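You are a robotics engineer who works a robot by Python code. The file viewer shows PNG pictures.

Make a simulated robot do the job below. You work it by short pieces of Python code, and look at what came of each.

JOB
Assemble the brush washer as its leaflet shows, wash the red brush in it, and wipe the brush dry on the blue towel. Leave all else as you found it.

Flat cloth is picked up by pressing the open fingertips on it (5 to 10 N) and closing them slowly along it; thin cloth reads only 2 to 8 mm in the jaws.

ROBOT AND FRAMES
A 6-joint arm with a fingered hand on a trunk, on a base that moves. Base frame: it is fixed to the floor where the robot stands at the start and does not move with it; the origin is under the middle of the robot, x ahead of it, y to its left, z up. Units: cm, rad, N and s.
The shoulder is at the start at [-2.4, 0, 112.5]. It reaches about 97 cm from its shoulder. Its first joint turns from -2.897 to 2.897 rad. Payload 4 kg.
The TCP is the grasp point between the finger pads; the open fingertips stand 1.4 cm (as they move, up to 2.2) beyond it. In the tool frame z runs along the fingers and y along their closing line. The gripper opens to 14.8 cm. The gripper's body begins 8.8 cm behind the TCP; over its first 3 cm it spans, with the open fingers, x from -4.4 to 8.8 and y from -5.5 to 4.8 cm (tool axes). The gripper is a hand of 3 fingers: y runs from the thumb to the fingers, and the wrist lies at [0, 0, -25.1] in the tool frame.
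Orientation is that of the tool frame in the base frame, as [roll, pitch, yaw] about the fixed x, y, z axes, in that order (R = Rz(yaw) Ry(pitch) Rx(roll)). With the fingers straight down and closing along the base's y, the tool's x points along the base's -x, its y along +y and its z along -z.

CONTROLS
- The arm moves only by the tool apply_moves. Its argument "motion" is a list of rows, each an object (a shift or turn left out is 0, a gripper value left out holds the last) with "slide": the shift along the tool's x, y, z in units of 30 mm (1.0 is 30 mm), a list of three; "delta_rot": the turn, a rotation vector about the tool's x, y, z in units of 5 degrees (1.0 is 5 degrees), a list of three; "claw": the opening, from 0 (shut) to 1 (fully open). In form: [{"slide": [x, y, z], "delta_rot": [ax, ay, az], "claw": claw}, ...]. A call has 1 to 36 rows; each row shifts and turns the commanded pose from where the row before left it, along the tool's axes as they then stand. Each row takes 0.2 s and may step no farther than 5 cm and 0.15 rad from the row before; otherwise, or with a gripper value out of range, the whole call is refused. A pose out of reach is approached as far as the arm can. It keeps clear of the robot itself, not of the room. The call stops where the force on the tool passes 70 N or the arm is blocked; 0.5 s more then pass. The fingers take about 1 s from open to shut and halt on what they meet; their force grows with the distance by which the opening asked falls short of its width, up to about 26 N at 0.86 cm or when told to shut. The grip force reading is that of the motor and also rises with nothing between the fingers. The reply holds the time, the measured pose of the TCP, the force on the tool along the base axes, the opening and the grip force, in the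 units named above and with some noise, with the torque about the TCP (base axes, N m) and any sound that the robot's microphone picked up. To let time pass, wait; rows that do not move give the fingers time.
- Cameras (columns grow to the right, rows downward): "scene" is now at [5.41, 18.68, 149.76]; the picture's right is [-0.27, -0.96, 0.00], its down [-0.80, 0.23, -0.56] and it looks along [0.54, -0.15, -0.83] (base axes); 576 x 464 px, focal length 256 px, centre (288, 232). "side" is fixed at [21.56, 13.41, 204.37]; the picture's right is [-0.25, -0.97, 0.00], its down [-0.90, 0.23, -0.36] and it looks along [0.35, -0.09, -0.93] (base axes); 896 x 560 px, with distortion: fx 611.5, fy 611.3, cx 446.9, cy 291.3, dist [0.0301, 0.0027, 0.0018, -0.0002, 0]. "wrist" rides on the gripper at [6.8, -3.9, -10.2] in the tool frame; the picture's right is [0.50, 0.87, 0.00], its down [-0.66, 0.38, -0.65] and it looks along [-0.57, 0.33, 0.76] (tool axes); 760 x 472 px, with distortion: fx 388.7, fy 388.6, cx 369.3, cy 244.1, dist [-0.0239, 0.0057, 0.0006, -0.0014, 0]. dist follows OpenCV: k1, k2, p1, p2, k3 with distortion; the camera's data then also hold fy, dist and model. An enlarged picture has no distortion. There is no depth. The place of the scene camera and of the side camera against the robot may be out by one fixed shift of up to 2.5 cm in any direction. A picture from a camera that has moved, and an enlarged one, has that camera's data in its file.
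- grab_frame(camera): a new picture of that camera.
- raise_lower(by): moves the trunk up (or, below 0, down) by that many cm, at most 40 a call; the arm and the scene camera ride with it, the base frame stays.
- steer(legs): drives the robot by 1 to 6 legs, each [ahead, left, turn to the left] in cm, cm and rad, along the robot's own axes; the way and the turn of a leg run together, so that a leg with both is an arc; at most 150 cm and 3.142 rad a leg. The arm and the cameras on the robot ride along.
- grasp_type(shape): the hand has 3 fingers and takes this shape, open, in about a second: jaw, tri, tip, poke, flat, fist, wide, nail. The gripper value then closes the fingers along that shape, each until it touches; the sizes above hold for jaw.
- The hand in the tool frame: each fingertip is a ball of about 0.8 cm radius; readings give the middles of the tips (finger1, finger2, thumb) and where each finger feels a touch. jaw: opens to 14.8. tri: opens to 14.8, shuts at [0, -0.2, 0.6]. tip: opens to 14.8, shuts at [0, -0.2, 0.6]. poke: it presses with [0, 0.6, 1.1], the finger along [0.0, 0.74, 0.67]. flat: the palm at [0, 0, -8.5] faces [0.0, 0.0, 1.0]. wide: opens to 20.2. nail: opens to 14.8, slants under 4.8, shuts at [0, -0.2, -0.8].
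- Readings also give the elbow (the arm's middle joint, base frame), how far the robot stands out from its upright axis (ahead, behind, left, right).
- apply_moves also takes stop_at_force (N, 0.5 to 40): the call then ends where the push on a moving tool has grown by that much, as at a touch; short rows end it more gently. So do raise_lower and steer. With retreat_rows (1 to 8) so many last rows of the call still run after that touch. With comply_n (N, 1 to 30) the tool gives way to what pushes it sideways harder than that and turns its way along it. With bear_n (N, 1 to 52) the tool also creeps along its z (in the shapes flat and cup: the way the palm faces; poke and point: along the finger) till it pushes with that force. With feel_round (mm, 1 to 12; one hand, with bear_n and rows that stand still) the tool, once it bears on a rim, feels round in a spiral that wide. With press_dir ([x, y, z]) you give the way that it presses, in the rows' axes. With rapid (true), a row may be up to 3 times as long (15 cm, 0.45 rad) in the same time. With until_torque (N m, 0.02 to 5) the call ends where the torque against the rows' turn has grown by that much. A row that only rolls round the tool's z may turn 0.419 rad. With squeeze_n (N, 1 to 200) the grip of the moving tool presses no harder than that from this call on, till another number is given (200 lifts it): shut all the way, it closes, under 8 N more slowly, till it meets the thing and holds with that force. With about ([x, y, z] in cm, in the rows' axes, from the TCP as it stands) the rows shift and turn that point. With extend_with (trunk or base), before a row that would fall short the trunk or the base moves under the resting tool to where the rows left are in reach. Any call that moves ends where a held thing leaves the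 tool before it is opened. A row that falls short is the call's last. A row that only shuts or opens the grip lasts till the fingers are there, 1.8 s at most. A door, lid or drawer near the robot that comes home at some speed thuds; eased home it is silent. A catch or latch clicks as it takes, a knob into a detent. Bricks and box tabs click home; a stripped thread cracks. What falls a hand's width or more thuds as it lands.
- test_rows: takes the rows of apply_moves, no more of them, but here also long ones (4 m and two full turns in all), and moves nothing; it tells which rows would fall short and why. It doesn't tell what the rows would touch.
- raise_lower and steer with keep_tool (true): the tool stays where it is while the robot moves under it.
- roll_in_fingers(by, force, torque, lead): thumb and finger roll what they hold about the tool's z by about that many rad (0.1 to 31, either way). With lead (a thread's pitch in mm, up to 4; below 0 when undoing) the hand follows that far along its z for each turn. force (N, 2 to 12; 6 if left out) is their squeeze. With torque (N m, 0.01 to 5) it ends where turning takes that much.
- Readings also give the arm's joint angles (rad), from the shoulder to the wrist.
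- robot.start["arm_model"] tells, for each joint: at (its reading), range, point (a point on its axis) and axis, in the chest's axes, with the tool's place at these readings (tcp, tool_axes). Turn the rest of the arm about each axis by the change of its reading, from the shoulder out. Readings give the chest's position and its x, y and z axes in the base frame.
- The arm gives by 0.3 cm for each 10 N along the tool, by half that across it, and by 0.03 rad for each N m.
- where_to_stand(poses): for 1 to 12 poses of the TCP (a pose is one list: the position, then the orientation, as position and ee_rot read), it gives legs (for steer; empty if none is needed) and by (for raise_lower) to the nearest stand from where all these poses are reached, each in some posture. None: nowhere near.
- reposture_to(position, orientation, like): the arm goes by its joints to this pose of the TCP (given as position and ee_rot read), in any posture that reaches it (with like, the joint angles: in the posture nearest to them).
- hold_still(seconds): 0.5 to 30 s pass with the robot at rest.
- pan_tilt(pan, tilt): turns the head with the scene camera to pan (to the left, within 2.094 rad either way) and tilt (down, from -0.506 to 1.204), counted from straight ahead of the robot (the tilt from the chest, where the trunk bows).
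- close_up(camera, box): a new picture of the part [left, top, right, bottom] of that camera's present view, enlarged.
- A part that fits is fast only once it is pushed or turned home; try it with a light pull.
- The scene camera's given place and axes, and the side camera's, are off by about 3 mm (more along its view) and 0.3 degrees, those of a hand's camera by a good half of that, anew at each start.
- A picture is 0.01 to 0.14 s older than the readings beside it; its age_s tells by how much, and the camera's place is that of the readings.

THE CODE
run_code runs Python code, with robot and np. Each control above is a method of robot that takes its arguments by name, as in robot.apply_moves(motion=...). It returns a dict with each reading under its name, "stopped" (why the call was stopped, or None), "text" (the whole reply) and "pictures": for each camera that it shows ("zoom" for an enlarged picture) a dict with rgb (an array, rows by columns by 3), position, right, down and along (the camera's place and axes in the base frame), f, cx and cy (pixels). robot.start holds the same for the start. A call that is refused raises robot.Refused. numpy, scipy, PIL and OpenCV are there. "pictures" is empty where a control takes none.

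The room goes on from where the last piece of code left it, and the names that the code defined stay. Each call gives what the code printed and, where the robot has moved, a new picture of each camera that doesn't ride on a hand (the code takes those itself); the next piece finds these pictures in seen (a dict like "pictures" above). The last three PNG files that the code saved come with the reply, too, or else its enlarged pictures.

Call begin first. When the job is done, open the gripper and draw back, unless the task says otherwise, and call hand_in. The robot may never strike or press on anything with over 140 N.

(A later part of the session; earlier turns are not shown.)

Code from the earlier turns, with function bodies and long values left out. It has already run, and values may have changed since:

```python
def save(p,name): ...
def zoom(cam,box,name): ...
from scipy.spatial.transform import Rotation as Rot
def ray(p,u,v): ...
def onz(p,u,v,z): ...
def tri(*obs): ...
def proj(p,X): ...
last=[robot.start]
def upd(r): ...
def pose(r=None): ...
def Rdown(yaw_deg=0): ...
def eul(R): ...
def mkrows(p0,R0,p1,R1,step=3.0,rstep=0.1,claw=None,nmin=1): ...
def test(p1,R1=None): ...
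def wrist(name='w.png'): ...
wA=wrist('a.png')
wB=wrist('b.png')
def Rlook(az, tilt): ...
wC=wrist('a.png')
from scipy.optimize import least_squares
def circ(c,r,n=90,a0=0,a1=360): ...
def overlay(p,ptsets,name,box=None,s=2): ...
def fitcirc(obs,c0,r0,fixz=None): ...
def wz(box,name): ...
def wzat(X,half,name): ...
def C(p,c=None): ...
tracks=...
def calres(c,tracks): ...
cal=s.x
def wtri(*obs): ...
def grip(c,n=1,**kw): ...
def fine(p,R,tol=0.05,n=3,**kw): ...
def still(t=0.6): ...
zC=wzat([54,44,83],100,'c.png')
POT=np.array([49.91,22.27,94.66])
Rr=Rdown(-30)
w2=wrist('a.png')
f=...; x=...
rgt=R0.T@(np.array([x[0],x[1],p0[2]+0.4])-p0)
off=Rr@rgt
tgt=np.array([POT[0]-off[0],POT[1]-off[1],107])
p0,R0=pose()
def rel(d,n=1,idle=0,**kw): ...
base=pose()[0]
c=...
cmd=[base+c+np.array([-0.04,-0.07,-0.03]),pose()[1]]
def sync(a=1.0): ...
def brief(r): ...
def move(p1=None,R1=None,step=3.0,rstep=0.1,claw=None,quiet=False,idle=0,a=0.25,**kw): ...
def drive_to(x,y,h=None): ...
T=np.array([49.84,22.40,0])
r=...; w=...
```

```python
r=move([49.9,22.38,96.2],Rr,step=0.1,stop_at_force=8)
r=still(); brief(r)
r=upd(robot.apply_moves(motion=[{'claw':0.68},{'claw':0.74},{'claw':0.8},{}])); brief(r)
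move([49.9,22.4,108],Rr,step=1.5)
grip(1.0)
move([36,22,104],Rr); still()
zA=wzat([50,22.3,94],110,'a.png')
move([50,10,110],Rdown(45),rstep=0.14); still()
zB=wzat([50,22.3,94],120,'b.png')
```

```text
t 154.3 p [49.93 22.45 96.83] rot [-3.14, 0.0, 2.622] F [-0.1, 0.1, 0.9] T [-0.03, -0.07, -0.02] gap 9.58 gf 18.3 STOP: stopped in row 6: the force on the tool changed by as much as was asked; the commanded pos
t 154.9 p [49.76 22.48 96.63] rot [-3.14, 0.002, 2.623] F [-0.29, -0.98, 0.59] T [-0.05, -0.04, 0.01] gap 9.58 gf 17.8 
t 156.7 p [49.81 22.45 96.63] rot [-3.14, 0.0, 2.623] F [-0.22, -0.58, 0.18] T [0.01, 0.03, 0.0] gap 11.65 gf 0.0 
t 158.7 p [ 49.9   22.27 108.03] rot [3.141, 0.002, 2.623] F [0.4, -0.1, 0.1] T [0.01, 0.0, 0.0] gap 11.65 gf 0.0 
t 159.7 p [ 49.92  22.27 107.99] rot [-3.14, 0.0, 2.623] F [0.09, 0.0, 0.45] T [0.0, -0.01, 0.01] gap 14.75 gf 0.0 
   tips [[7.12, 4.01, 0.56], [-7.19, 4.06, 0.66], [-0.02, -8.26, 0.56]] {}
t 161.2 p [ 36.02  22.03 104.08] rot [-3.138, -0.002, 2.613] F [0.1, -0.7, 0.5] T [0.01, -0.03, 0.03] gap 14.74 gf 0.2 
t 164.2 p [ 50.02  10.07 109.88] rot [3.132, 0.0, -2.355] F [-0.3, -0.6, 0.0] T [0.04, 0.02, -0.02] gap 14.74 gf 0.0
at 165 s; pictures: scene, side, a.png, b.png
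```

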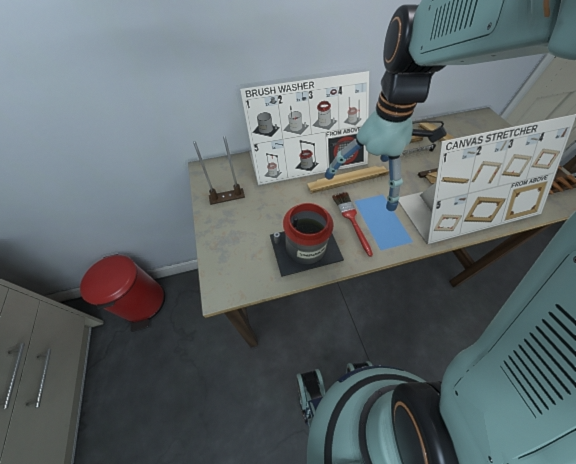

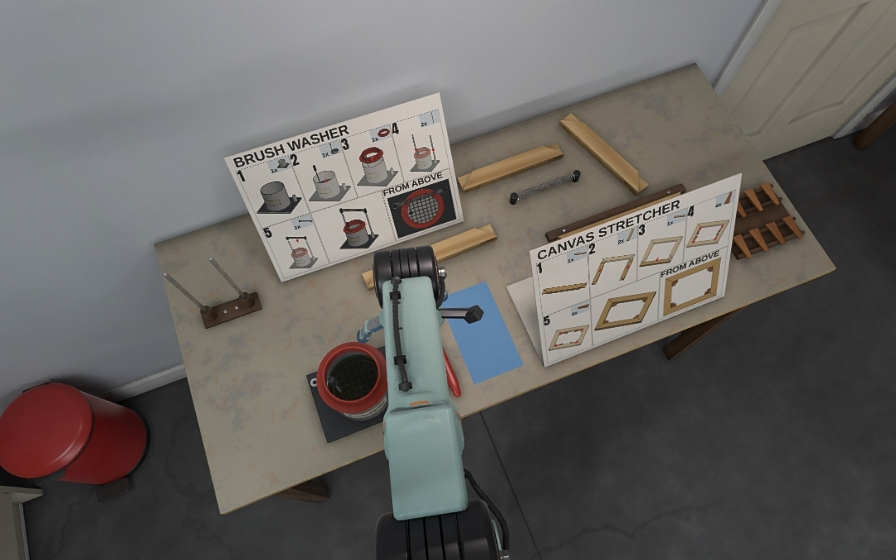

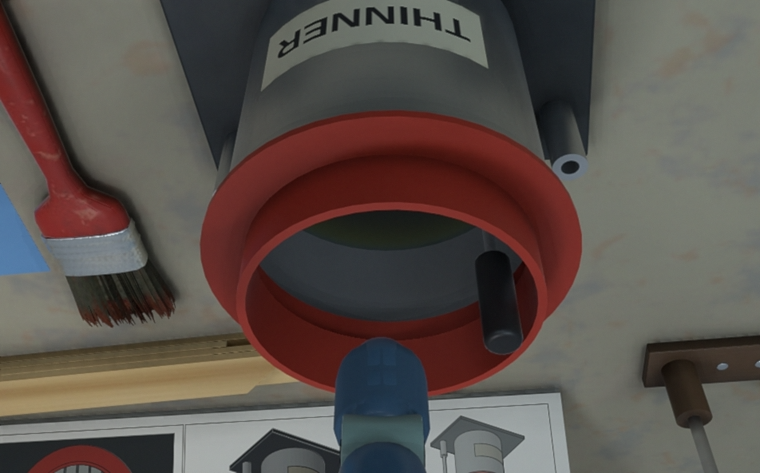

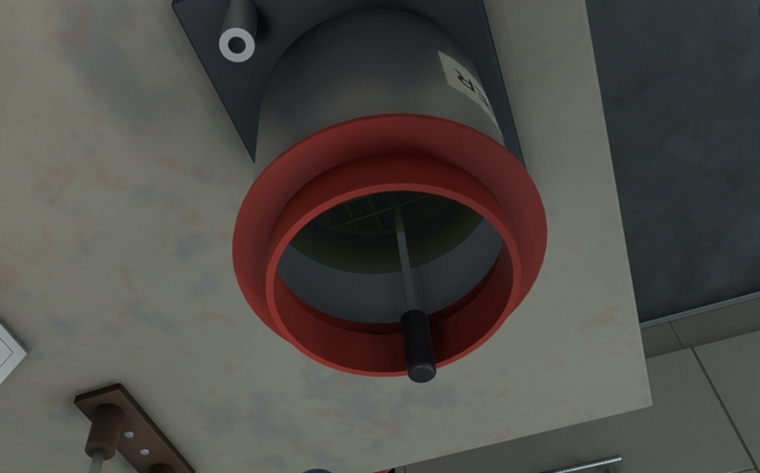

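```python
x,f=fitcirc([(C(zA),[(385,202),(236,298),(547,288),(300,375),(480,374),(280,226),(490,222)]),(C(zB),[(392,183),(266,287),(521,277),(380,377),(300,212),(480,208)])],[50,22.3,97],5.08); print('collar',x,f); RGC=x
overlay(C(zA),[circ(x[:3],5.08),circ([x[0],x[1],x[2]-2.05],6.55)],'a.png',s=1.2)
overlay(C(zB),[circ(x[:3],5.08),circ([x[0],x[1],x[2]-2.05],6.55)],'b.png',s=1.2)
print('L',wtri((zA,570,167),(zC,48,86),(wB,386,140.5),(wC,446.5,190)))
print('R',wtri((zB,237,45),(wA,286.5,161.5),(wC,267,216)))
print('handle',wtri((zA,504,342),(zB,422,372)))
```

```text
collar [50.   22.39 96.92  5.07] [-0.1   0.06 -0.   -0.08 -0.18  0.16 -0.06 -0.07 -0.02  0.08  0.22  0.15 -0.16]
L (array([52.9 , 30.5 , 86.79]), [0.02, 0.04, 0.01, 0.01])
R (array([54.79, 15.06, 86.71]), [0.03, 0.04, 0.02])
handle (array([49.53, 25.82, 98.56]), [0.0, 0.0])
at 165 s; pictures: a.png, b.png
```

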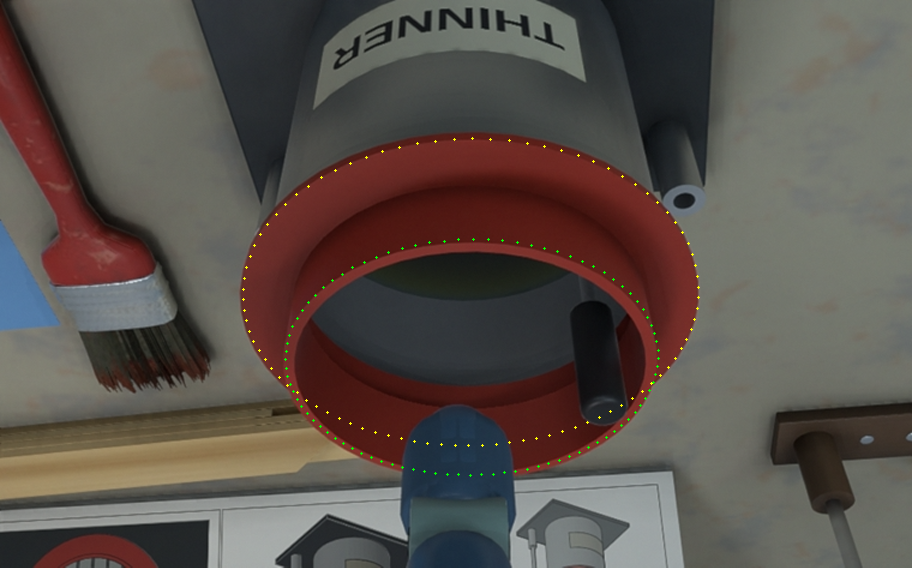

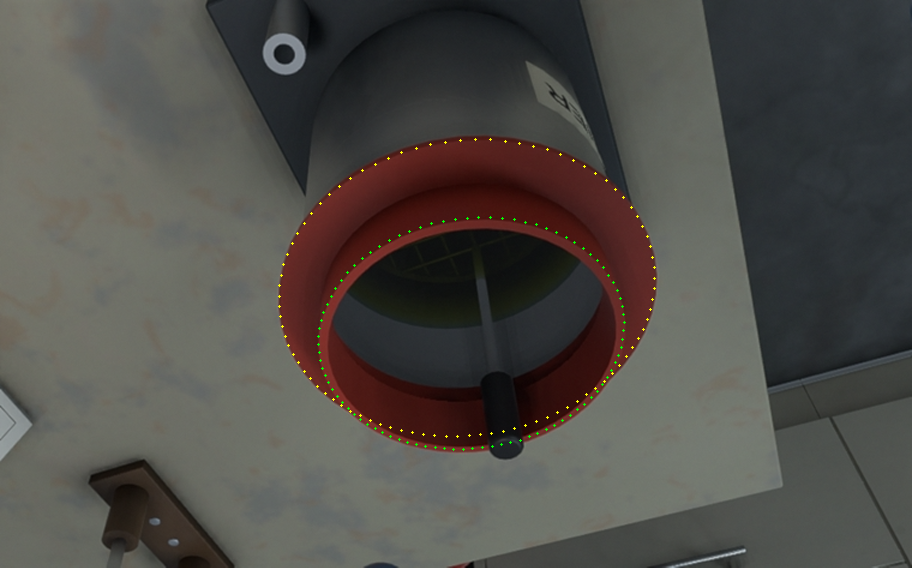

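```python
SL=np.array([52.90,30.50,86.75]); SR=np.array([54.80,15.06,86.72])
move([48,20,116],Rdown(0),rstep=0.14)
drive_to(16,29)
move([60,38,112],Rdown(0)); still()
rA=wrist('a.png')
move([63,54,112],Rdown(-65),rstep=0.14); still()
rB=wrist('b.png')
move([69,34,114],Rdown(40),rstep=0.14); still()
rC=wrist('c.png')
```

```text
t 166.6 p [ 47.99  20.05 115.82] rot [3.137, 0.003, -3.14] F [-0.5, -0.1, 0.4] T [0.0, 0.0, -0.02] gap 14.74 gf 0.0 
t 168.8 p [ 54.9   35.13 115.88] rot [3.137, 0.005, -3.134] F [0.4, 0.4, -0.5] T [0.0, 0.0, -0.04] gap 14.74 gf 0.1 
robot [15.75, 29.23, 0.015]
t 169.9 p [ 60.1   38.17 111.73] rot [-3.141, -0.002, -3.141] F [-0.1, 1.2, -0.4] T [0.0, -0.01, 0.0] gap 14.74 gf 0.0 
t 172.7 p [ 62.92  54.08 112.15] rot [-3.136, 0.002, 2.006] F [0.3, 0.1, 0.0] T [0.02, -0.01, -0.03] gap 14.74 gf 0.1 
t 176.5 p [ 69.16  34.04 114.02] rot [3.139, -0.001, -2.44] F [0.1, 0.0, 0.0] T [0.0, -0.01, 0.03] gap 14.74 gf 0.0
at 177 s; pictures: scene, side, a.png, b.png, c.png
```

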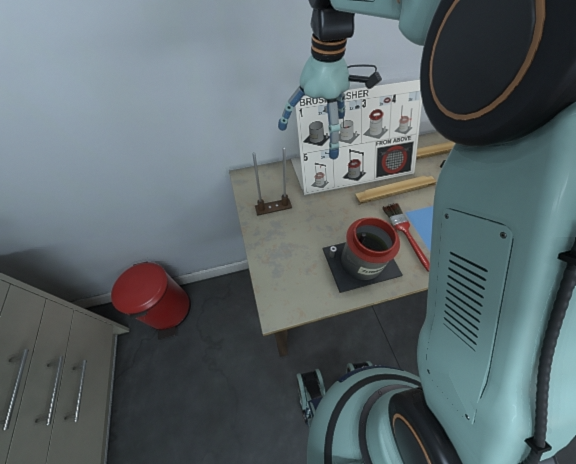

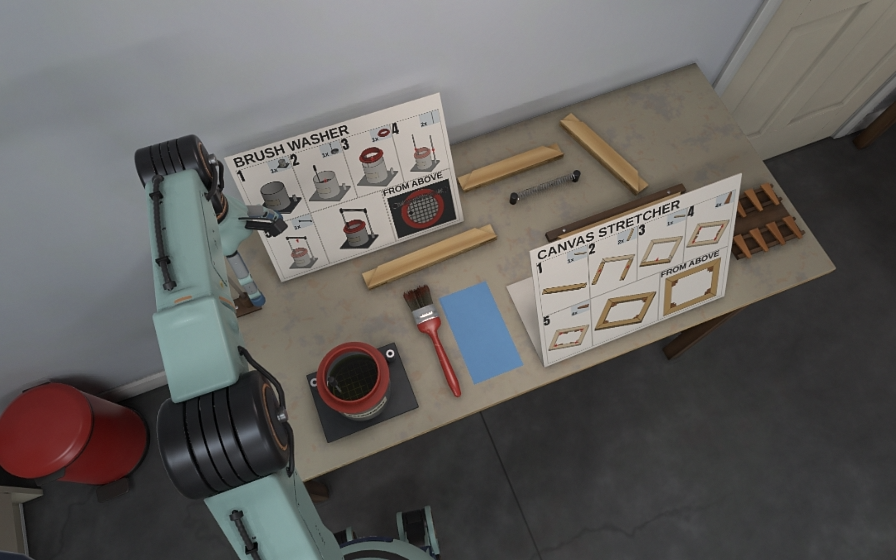

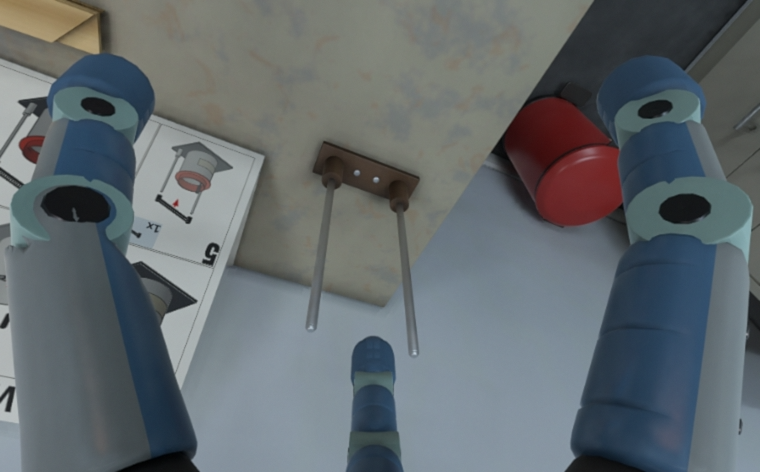

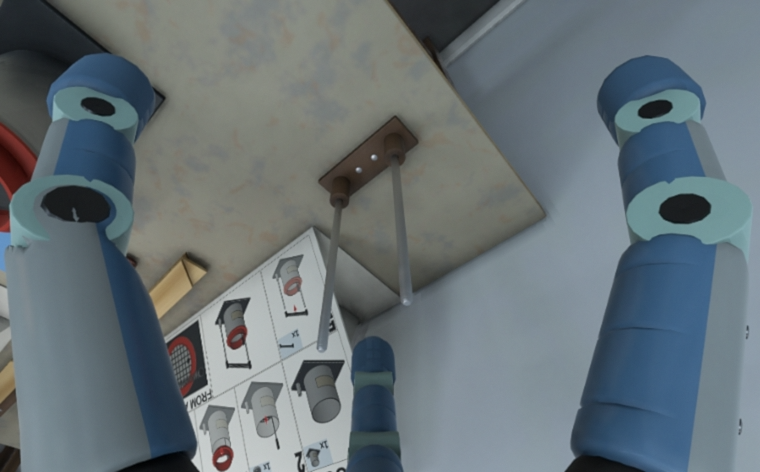

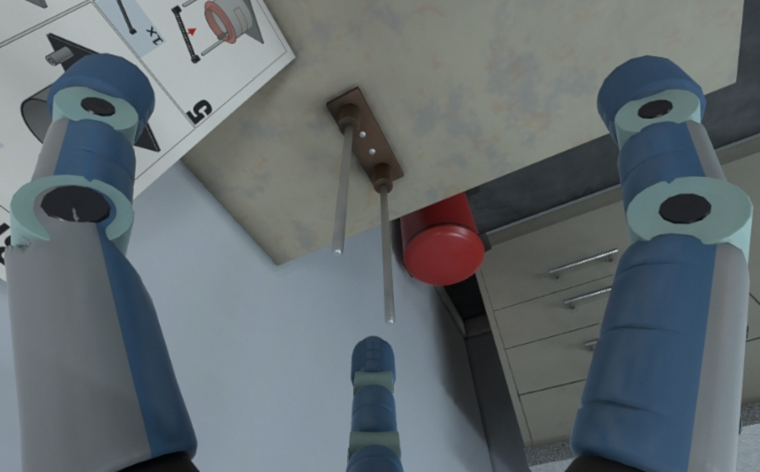

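```python
print('rod1 top',wtri((rA,311.5,327),(rB,322,346),(rC,338,249)))
print('rod1 base',wtri((rA,331,184),(rB,338.5,203),(rC,348.5,127)))
print('rod2 top',wtri((rA,413.5,352),(rB,406.5,300),(rC,390.5,319)))
print('rod2 base',wtri((rA,400,208),(rB,395,159),(rC,383.5,187)))
print('screws',wtri((rA,356.5,173),(rB,358.5,170),(rC,363,134)),wtri((rA,376,180),(rB,374,157),(rC,372,151.5)))
print('leaf corner',wtri((rA,265,155),(rB,312,227),(rC,296,57)))
zz=wzat([73.5,41.7,96],90,'a.png')
```

```text
rod1 top (array([ 74.23,  41.45, 105.24]), [0.08, 0.03, 0.08])
rod1 base (array([74.25, 41.42, 86.68]), [0.09, 0.03, 0.11])
rod2 top (array([ 73.24,  49.33, 105.31]), [0.03, 0.06, 0.07])
rod2 base (array([73.26, 49.43, 86.65]), [0.1, 0.05, 0.15])
screws (array([73.85, 44.24, 82.79]), [0.06, 0.1, 0.12]) (array([73.58, 46.65, 82.75]), [0.03, 0.05, 0.06])
leaf corner (array([77.22, 34.31, 82.51]), [0.11, 0.15, 0.07])
at 177 s; pictures: a.png
```

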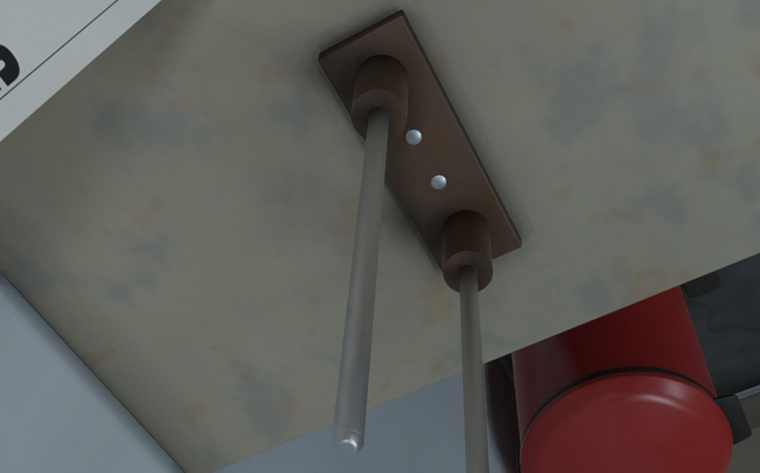

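```python
R1p=np.array([74.24,41.44]); R2p=np.array([73.25,49.38])
def settle(p,R,tol=0.06,n=6):
    # re-issue tiny moves till the measured xy is within tol
    p=np.array(p,float)
    for i in range(n):
        if np.linalg.norm((pose()[0]-p)[:2])<tol: break
        move(p+[0,0,0.03*(-1)**i],R,quiet=True,a=0.3)
    brief(last[0])
Ro=Rdown(7)
grip(0.25)
move([*R1p,112],Ro)
move([*R1p,108.5],Ro,step=1.5); still()
w=wrist('a.png'); overlay(C(w),[[[*R1p,105.3],[*R1p,86.65],[*R2p,105.3],[*R2p,86.65]]],'a.png',[200,0,600,300],2.5)
```

```text
t 179.8 p [ 69.18  34.07 114.02] rot [3.14, -0.001, -2.444] F [-0.09, -0.16, -0.15] T [0.01, 0.01, 0.04] gap 3.64 gf 0.1 
   tips [[2.2, 1.37, 0.57], [-2.18, 1.15, 0.58], [-0.01, -2.66, 0.66]] {}
t 181.5 p [ 74.3   41.5  112.07] rot [-3.139, 0.003, -3.019] F [-0.9, 0.6, -0.9] T [0.03, 0.02, -0.01] gap 3.69 gf 0.0 
t 182.6 p [ 74.1   41.38 108.66] rot [-3.14, 0.003, -3.016] F [-1.6, 0.5, -0.2] T [0.0, 0.0, 0.04] gap 3.69 gf 0.1
at 183 s; pictures: scene, side, a.png
```

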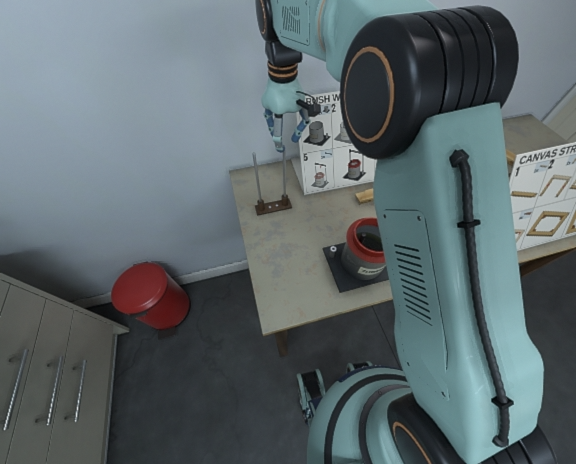

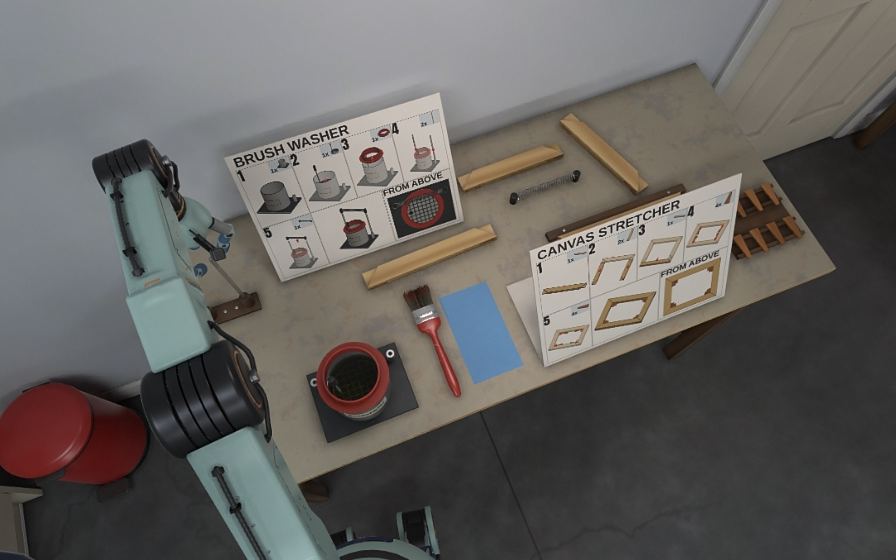

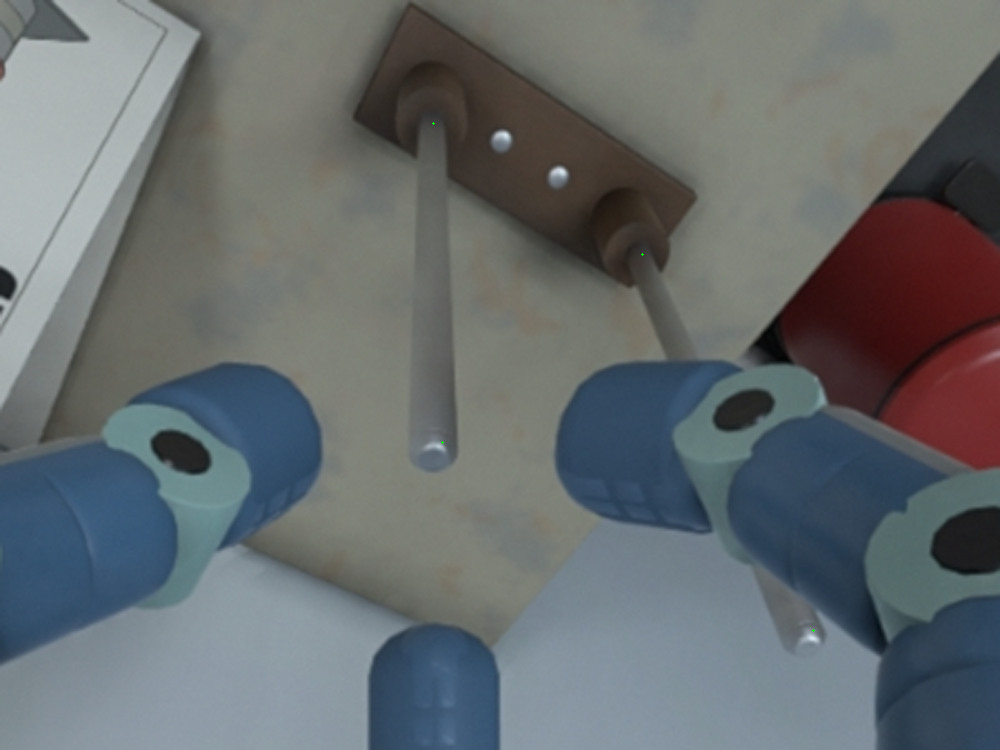

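```python
rD=w
def un(u,v,box,s): return (u+.5)/s-.5+box[0],(v+.5)/s-.5+box[1]
bx=[200,0,600,300]
U=lambda u,v:un(u,v,bx,2.5)
tracks+=[[(rA,311.5,327),(rB,322,346),(rC,338,249),(rD,*U(433.5,449)),(zz,348,439)],
 [(rA,413.5,352),(rB,406.5,300),(rC,390.5,319),(rD,*U(803,636))],
 [(rA,356.5,173),(rB,358.5,170),(zz,414,137),(rD,*U(501,141))],[(rA,376,180),(rB,374,157),(zz,439,182.5),(rD,*U(558,177))],
 [(rA,265,155),(rB,312,227),(rC,296,57),(rD,*U(201,35))],
 [(zA,570,167),(zC,48,86),(wB,386,140.5),(wC,446.5,190)],[(zB,237,45),(wA,286.5,161.5),(wC,267,216)]]
cal0=cal.copy()
s=least_squares(calres,cal,args=(tracks,),x_scale=[.1]*3+[.002]*3); cal=s.x; print(cal[:3],np.degrees(cal[3:]))
for t in tracks: print(wtri(*t))
p0,R0=pose()
print('axis px',proj(C(rD),[p0+R0@[0,0,0.6],p0+R0@[0,0,10]]),'far tip',proj(C(rD),p0+R0@np.array(last[0]['fingertips'][1])),U(433,680))
```

```text
[-0.17 -0.23 -0.17] [ 0.04 -0.23  0.13]
(array([ 88.75, -63.62,  97.48]), [0.01, 0.02, 0.02])
(array([ 88.75, -63.65,  94.13]), [0.05, 0.02, 0.04])
(array([ 88.76, -63.59,  84.08]), [0.01, 0.02, 0.03])
(array([52.84, 30.52, 86.72]), [0.0, 0.0])
(array([54.78, 14.94, 86.57]), [0.01, 0.01])
(array([41.59, 30.83, 82.23]), [0.07, 0.05, 0.04])
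(array([43.86, 12.03, 82.4 ]), [0.04, 0.03, 0.01])
(array([55.75, 32.51, 82.42]), [0.06, 0.06])
(array([57.95, 13.75, 82.71]), [0.02, 0.02])
(array([77.64, 34.28, 82.15]), [0.04, 0.07, 0.1])
(array([ 76.92, -53.72,  83.18]), [0.01, 0.01])
(array([ 80.13, -50.37,  82.44]), [0.03, 0.03])
(array([ 74.25,  41.4 , 105.25]), [0.08, 0.04, 0.11, 0.09, 0.03])
(array([ 73.28,  49.37, 105.31]), [0.01, 0.04, 0.11, 0.07])
(array([73.92, 44.2 , 82.59]), [0.05, 0.03, 0.09, 0.05])
(array([73.61, 46.62, 82.56]), [0.03, 0.02, 0.07, 0.06])
(array([77.31, 34.18, 82.3 ]), [0.12, 0.08, 0.09, 0.13])
(array([52.79, 30.49, 86.85]), [0.03, 0.09, 0.07, 0.03])
(array([54.78, 14.96, 86.64]), [0.05, 0.04, 0.01])
axis px [[376.69 217.19]
 [373.88 111.17]] far tip [[374.45 272.01]] (372.9, 271.7)
at 183 s; pictures: none, as the robot has not moved
```

```python
R1p=np.array([74.28,41.38])
r=move([*R1p,101.1],Ro,step=1.5,stop_at_force=4)
settle([*R1p,101.1],Ro,tol=0.08)
w1=wrist('a.png')
r=upd(robot.apply_moves(motion=[{'claw':0.15},{'claw':0.1},{'claw':0.06},{'claw':0.0},{},{}],squeeze_n=200)); brief(r); print(r['fingertips'],r.get('touch'))
w2=wrist('b.png')
r=move([*R1p,107.5],Ro,step=0.5,stop_at_force=10)
still(); brief(last[0]); w3=wrist('c.png')
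```

```text
t 186.7 p [ 74.55  41.36 101.25] rot [-3.14, 0.005, -3.016] F [0.3, -0.2, 0.6] T [-0.01, 0.02, 0.0] gap 3.69 gf 0.1 
t 188.8 p [ 74.26  41.36 101.09] rot [-3.141, 0.004, -3.017] F [-0.9, 0.0, -0.4] T [0.02, -0.01, 0.02] gap 3.69 gf 0.1 
t 191.3 p [ 74.26  41.38 101.07] rot [-3.141, 0.004, -3.017] F [0.03, -0.06, -0.11] T [-0.01, -0.02, -0.01] gap 1.42 gf 18.0 
[[0.54, 0.26, 0.3], [-0.58, 0.47, 0.2], [-0.04, -1.08, 0.39]] [[0.06, -0.01, 0.36], [-0.24, 0.04, 0.25], [-0.04, -0.61, 0.34]]
t 194.3 p [ 74.12  41.49 107.36] rot [-3.141, -0.006, -3.016] F [-0.1, -0.5, -0.2] T [0.0, 0.06, -0.03] gap 1.37 gf 26.4 
t 194.9 p [ 74.13  41.49 107.34] rot [-3.141, -0.006, -3.016] F [-0.37, 0.16, -0.94] T [0.02, -0.01, 0.02] gap 1.4 gf 25.8
at 195 s; pictures: scene, side, a.png, b.png, c.png
```

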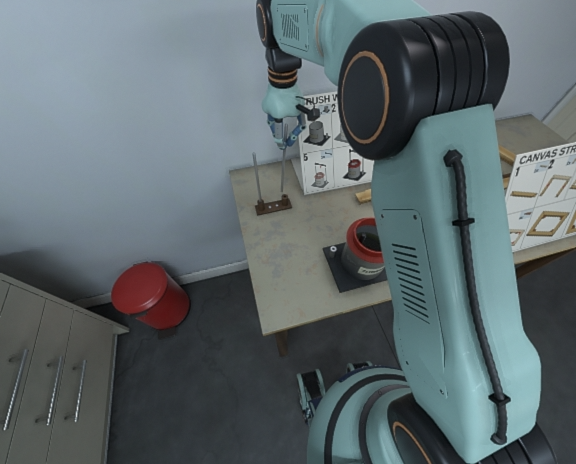

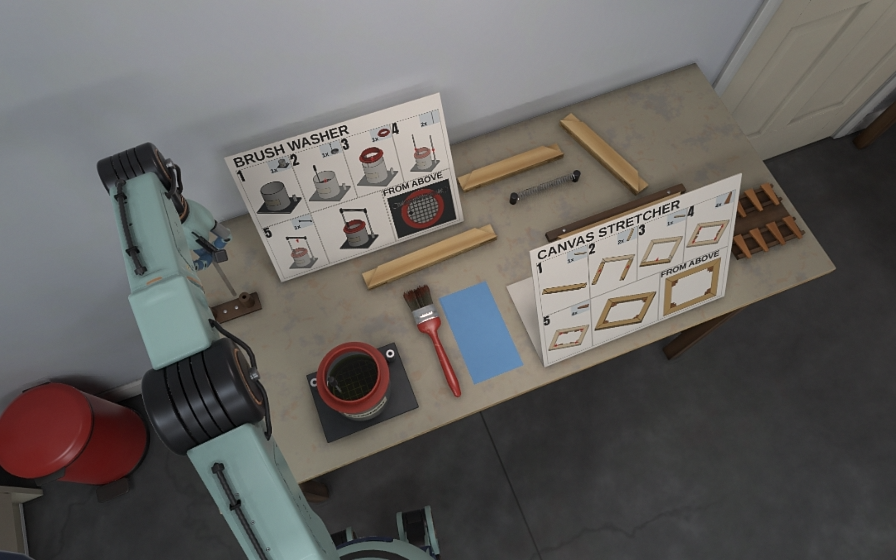

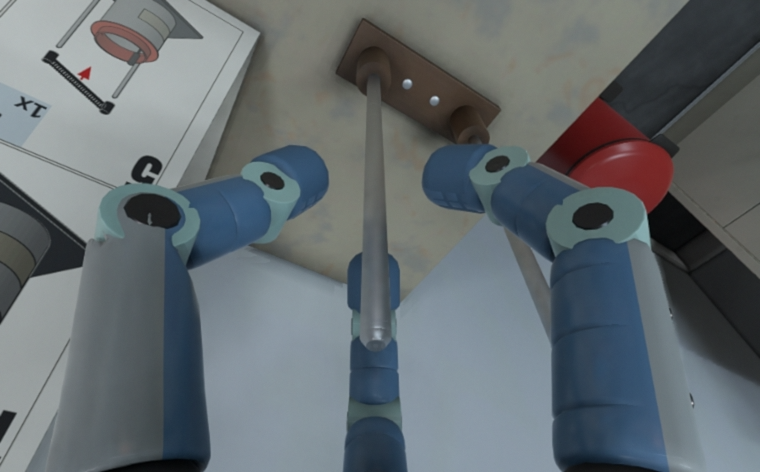

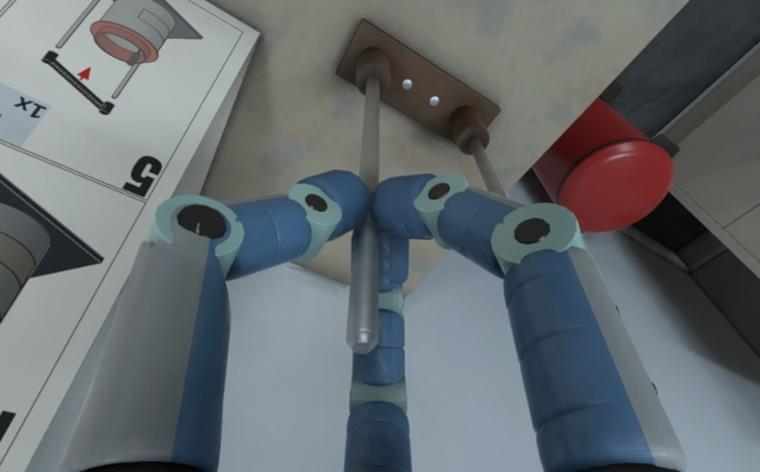

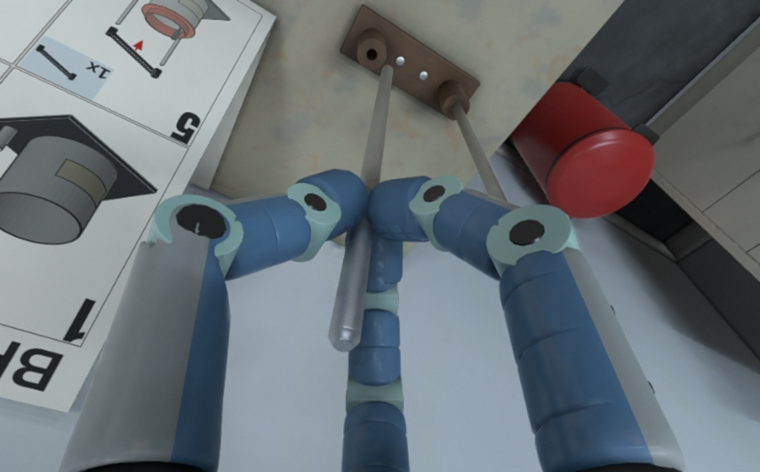

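```python
move([72,40,111],Ro,step=1.5)
move([60,40,112],Ro,step=2)
r=still(1.5); brief(r); print(r['fingertips'],r.get('touch'))
w4=wrist('a.png')
ws=wz([280,40,470,380],'b.png')
sc=robot.grab_frame(camera='scene')['pictures']['scene']; u,v=proj(sc,pose()[0]+[0,0,-6])[0]
zs=zoom('scene',[int(u-60),int(v-55),int(u+60),int(v+55)],'c.png')
```

```text
t 195.9 p [ 71.99  40.09 110.99] rot [3.139, -0.004, -3.018] F [0.2, 0.1, -1.7] T [0.04, 0.02, -0.02] gap 1.39 gf 25.9 
t 197.7 p [ 59.86  40.08 112.03] rot [3.141, 0.0, -3.018] F [0.2, 0.3, -0.3] T [0.0, -0.02, -0.01] gap 1.39 gf 26.1 
t 199.2 p [ 59.89  40.07 112.  ] rot [3.141, -0.002, -3.018] F [-0.01, -0.07, -0.9] T [0.03, 0.0, 0.02] gap 1.4 gf 25.5 
[[0.55, 0.18, 0.24], [-0.72, 0.37, 0.2], [-0.04, -1.18, 0.4]] [[0.13, -0.06, 0.37], [-0.42, -0.05, 0.27], [-0.11, -0.85, 0.28]]
at 199 s; pictures: scene, side, a.png, b.png, c.png
```

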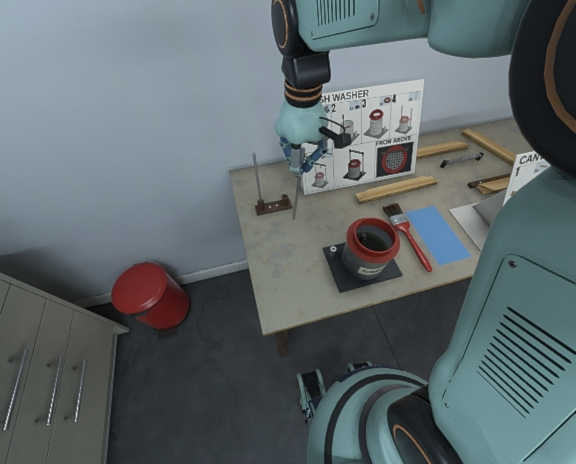

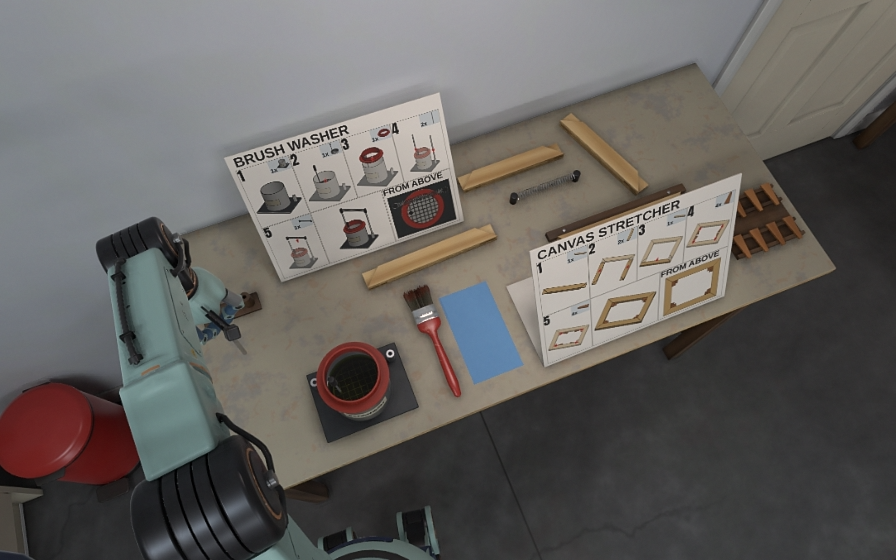

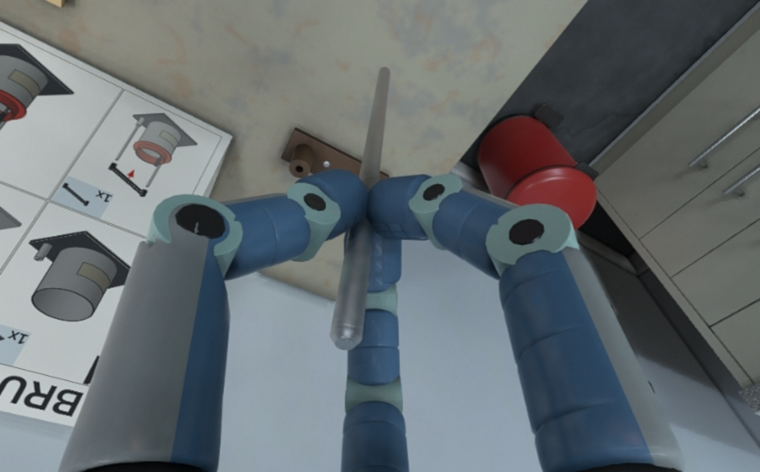

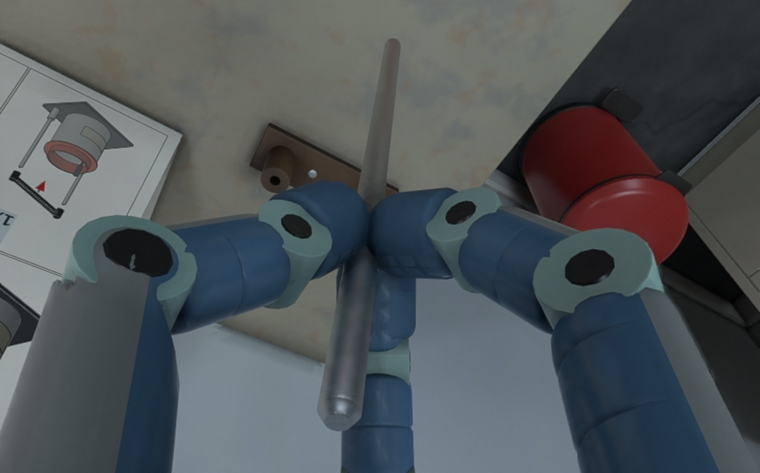

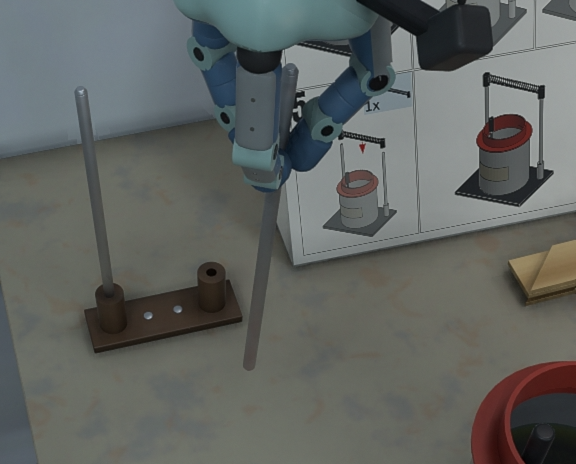

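```python
kn=[((81,93),(73.28,49.37,105.3)),((211,272),(74.25,41.42,86.65)),((148,316),(73.6,46.63,82.65)),((178,309),(73.9,44.2,82.65)),((545,432),(49.53,25.82,98.56)),((293,265),(77.35,34.25,82.3))]
def fitcam(p,kn):
    def res(c):
        q=C(p,c); return np.r_[np.concatenate([proj(q,X)[0]-uv for uv,X in kn]),c[:3]/1.5,c[3:]/0.006]
    s=least_squares(res,np.zeros(6),x_scale=[.1]*3+[.002]*3); print(s.x[:3],np.degrees(s.x[3:]),np.round(s.fun[:-6],1)); return s.x
cs=fitcam(zs,kn)
p0,R0=pose()
B,e=tri((C(ws),393,44),(C(zs,cs),249.5,365)); print('bottom',B,e,R0.T@(B-p0))
Tp,e=tri((C(ws),340,414),(C(zs,cs),291,69)); print('top',Tp,e,R0.T@(Tp-p0), np.linalg.norm(B-Tp))
def tool_at(p,u,v,zt,p0,R0):
    o,d=ray(C(p),u,v); o=R0.T@(o-p0); d=R0.T@d; return o+d*(zt-o[2])/d[2]
for zt in (18.2,18.6,19.0): print(tool_at(ws,393,44,zt,p0,R0))
print(tool_at(ws,340,414,-4.2,p0,R0))
```

```text
[ 0.99  0.36 -0.4 ] [0.15 0.17 0.28] [-0.   0.4  0.4 -2.7 -0.4  0.1 -0.3  0.7 -0.1  0.2  0.5  1.1]
bottom [59.41 40.84 94.31] [0.12, 0.12] [ 0.34  0.81 17.69]
top [ 60.14  39.3  116.44] [0.07, 0.07] [-0.15 -0.79 -4.44] 22.197763406383526
[ 0.31  0.81 18.2 ]
[ 0.21  0.88 18.6 ]
[ 0.11  0.95 19.  ]
[-0.33 -0.68 -4.2 ]
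at 199 s; pictures: none, as the robot has not moved
```

```python
def Rfor(dir_t,yaw):
    R=Rdown(yaw); d=R@dir_t/np.linalg.norm(dir_t); ax=np.cross(d,[0,0,-1.]); 
    return Rot.from_rotvec(ax/np.linalg.norm(ax)*np.arcsin(np.linalg.norm(ax))).as_matrix()@R
tipT=tool_at(ws,393,44,18.2,p0,R0); topT=tool_at(ws,340,414,-4.2,p0,R0)
Ri=Rfor(tipT-topT,30)
SRm=np.array([54.79,15.02,86.7]); SLm=np.array([52.86,30.50,86.78])
def tcp_for(tip,R): return np.array(tip)-R@tipT
move([64,32,120],Ro,step=2)
move(tcp_for([SRm[0]+2,SRm[1]-1,101],Ri),Ri,step=2)
move(tcp_for([SRm[0],SRm[1],88.2],Ri),Ri,step=1.5)
still(); brief(last[0]); print(last[0]['joint angles'])
w=wrist('b.png')
zi=wzat(SRm,40,'a.png')
```

```text
t 201.0 p [ 64.01  32.12 120.09] rot [3.138, -0.002, -3.018] F [-0.6, -0.2, -0.3] T [0.03, 0.02, 0.01] gap 1.41 gf 25.9 
t 203.5 p [ 56.61  14.24 119.21] rot [-3.078, 0.026, -2.622] F [0.3, 0.6, -0.9] T [0.02, -0.01, -0.02] gap 1.45 gf 25.6 
t 205.8 p [ 54.41  15.31 106.44] rot [-3.075, 0.023, -2.615] F [-0.9, -0.7, -0.4] T [-0.01, -0.01, 0.0] gap 1.46 gf 25.6 
t 206.4 p [ 54.4   15.31 106.47] rot [-3.074, 0.027, -2.614] F [0.37, 0.06, -0.98] T [0.01, 0.03, 0.01] gap 1.46 gf 25.5 
[0.349, 0.084, 0.0, 1.981, 0.028, 0.887, -2.445]
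at 206 s; pictures: scene, side, b.png, a.png
```

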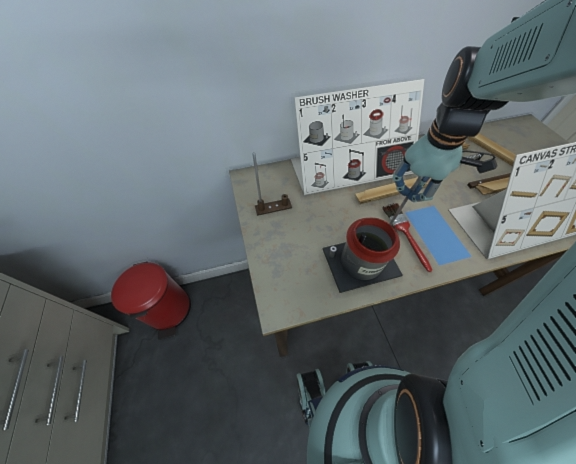

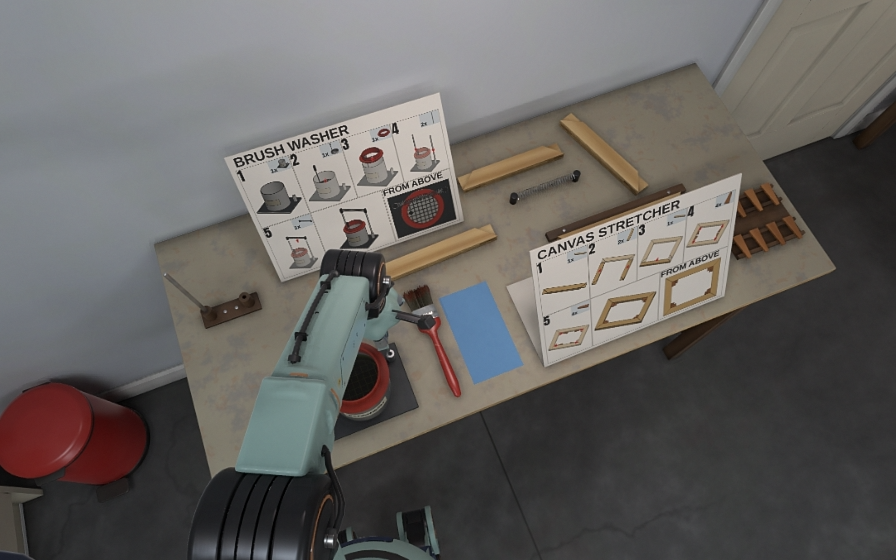

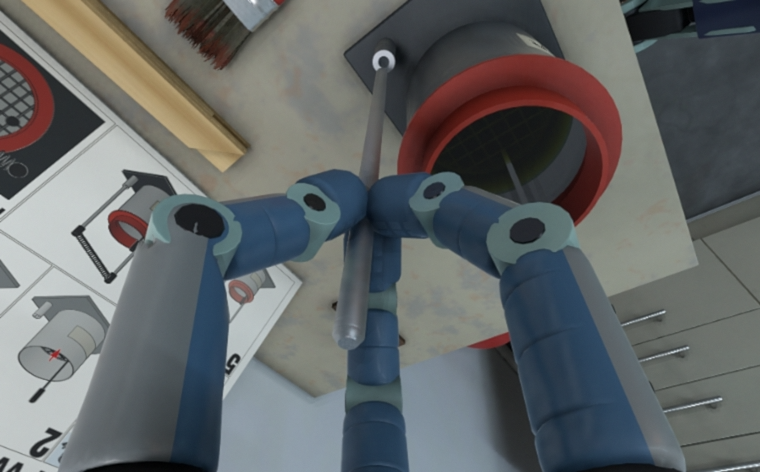

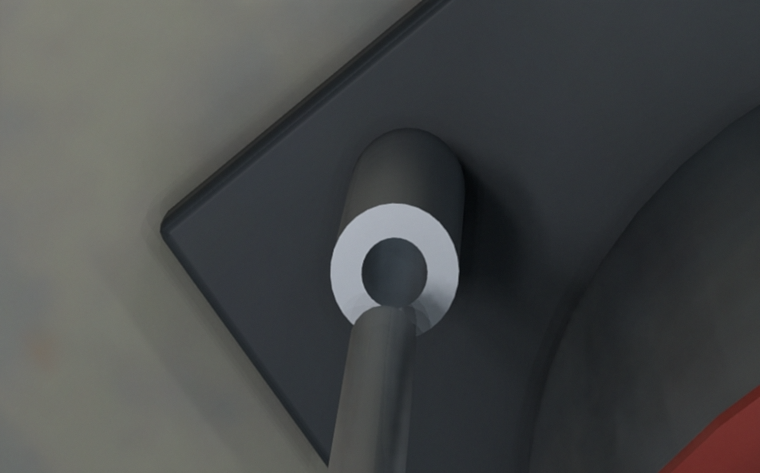

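```python
def offs(zi,hole_uv,tip_uv,zh,zt):
    p0,R0=pose()
    H=onz(C(zi),*hole_uv,zh); t=tool_at(zi,*tip_uv,zt,p0,R0); Tw=p0+R0@t
    print('hole',H,'tip',Tw,'tipT',t,'diff',H-Tw); return H,t
H,t=offs(zi,(394.5,272),(383.5,337),86.7,18.2)
tipT=t
Ri=Rfor(tipT-tool_at(w,348,335,-4.2,*pose()),30)
move(tcp_for([H[0],H[1],87.4],Ri),Ri,step=0.3,stop_at_force=2)
still(); brief(last[0])
zi=wzat(SRm,40,'a.png')
```

```text
hole [54.9  15.02 86.7 ] tip [55.11 15.26 88.26] tipT [-0.09  0.84 18.2 ] diff [-0.21 -0.25 -1.56]
t 207.5 p [ 54.37  15.15 105.56] rot [-3.074, 0.014, -2.615] F [-0.5, -0.9, -1.0] T [0.02, 0.0, -0.02] gap 1.46 gf 25.9 
t 208.1 p [ 54.37  15.14 105.57] rot [-3.074, 0.014, -2.615] F [0.22, -0.1, -0.77] T [0.02, 0.0, -0.01] gap 1.46 gf 26.0
at 208 s; pictures: scene, side, a.png
```

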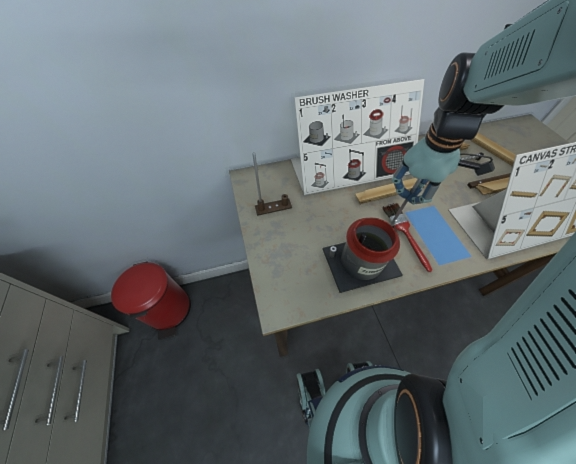

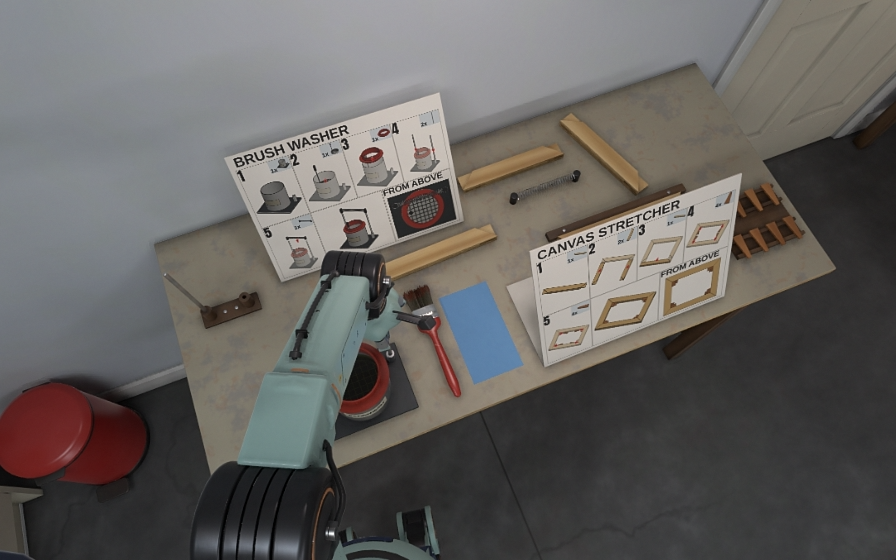

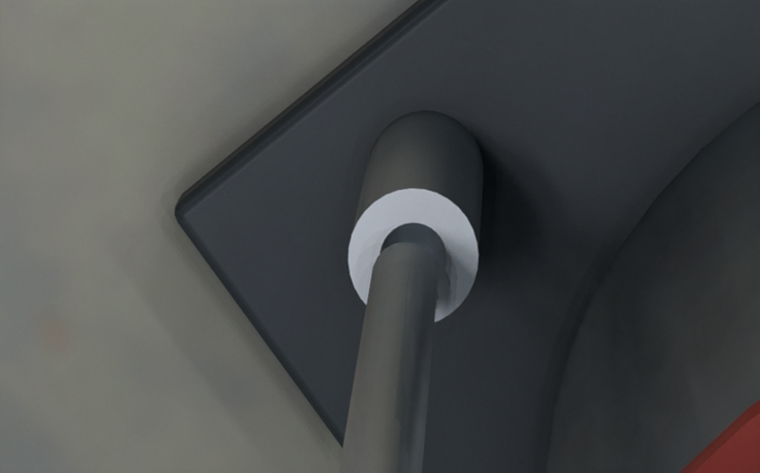

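```python
H,t=offs(zi,(413,257),(404.5,273),86.7,18.2); tipT=t
r=move(tcp_for([H[0],H[1],85.7],Ri),Ri,step=0.12,stop_at_force=3)
still(); brief(last[0])
zi=wzat(SRm,40,'a.png')
```

```text
hole [54.66 14.98 86.7 ] tip [54.73 14.95 87.35] tipT [ 0.04  0.89 18.2 ] diff [-0.07  0.03 -0.65]
t 210.5 p [ 54.41  15.13 104.97] rot [-3.074, 0.014, -2.615] F [0.8, -0.8, 0.4] T [-0.01, 0.01, 0.01] gap 1.46 gf 26.1 STOP: stopped in row 10: the force on the tool changed by as much as was asked; the commanded po
t 211.1 p [ 54.42  15.13 104.97] rot [-3.074, 0.014, -2.615] F [-0.35, -0.12, 0.38] T [-0.03, 0.01, 0.02] gap 1.46 gf 25.8
at 211 s; pictures: scene, side, a.png
```

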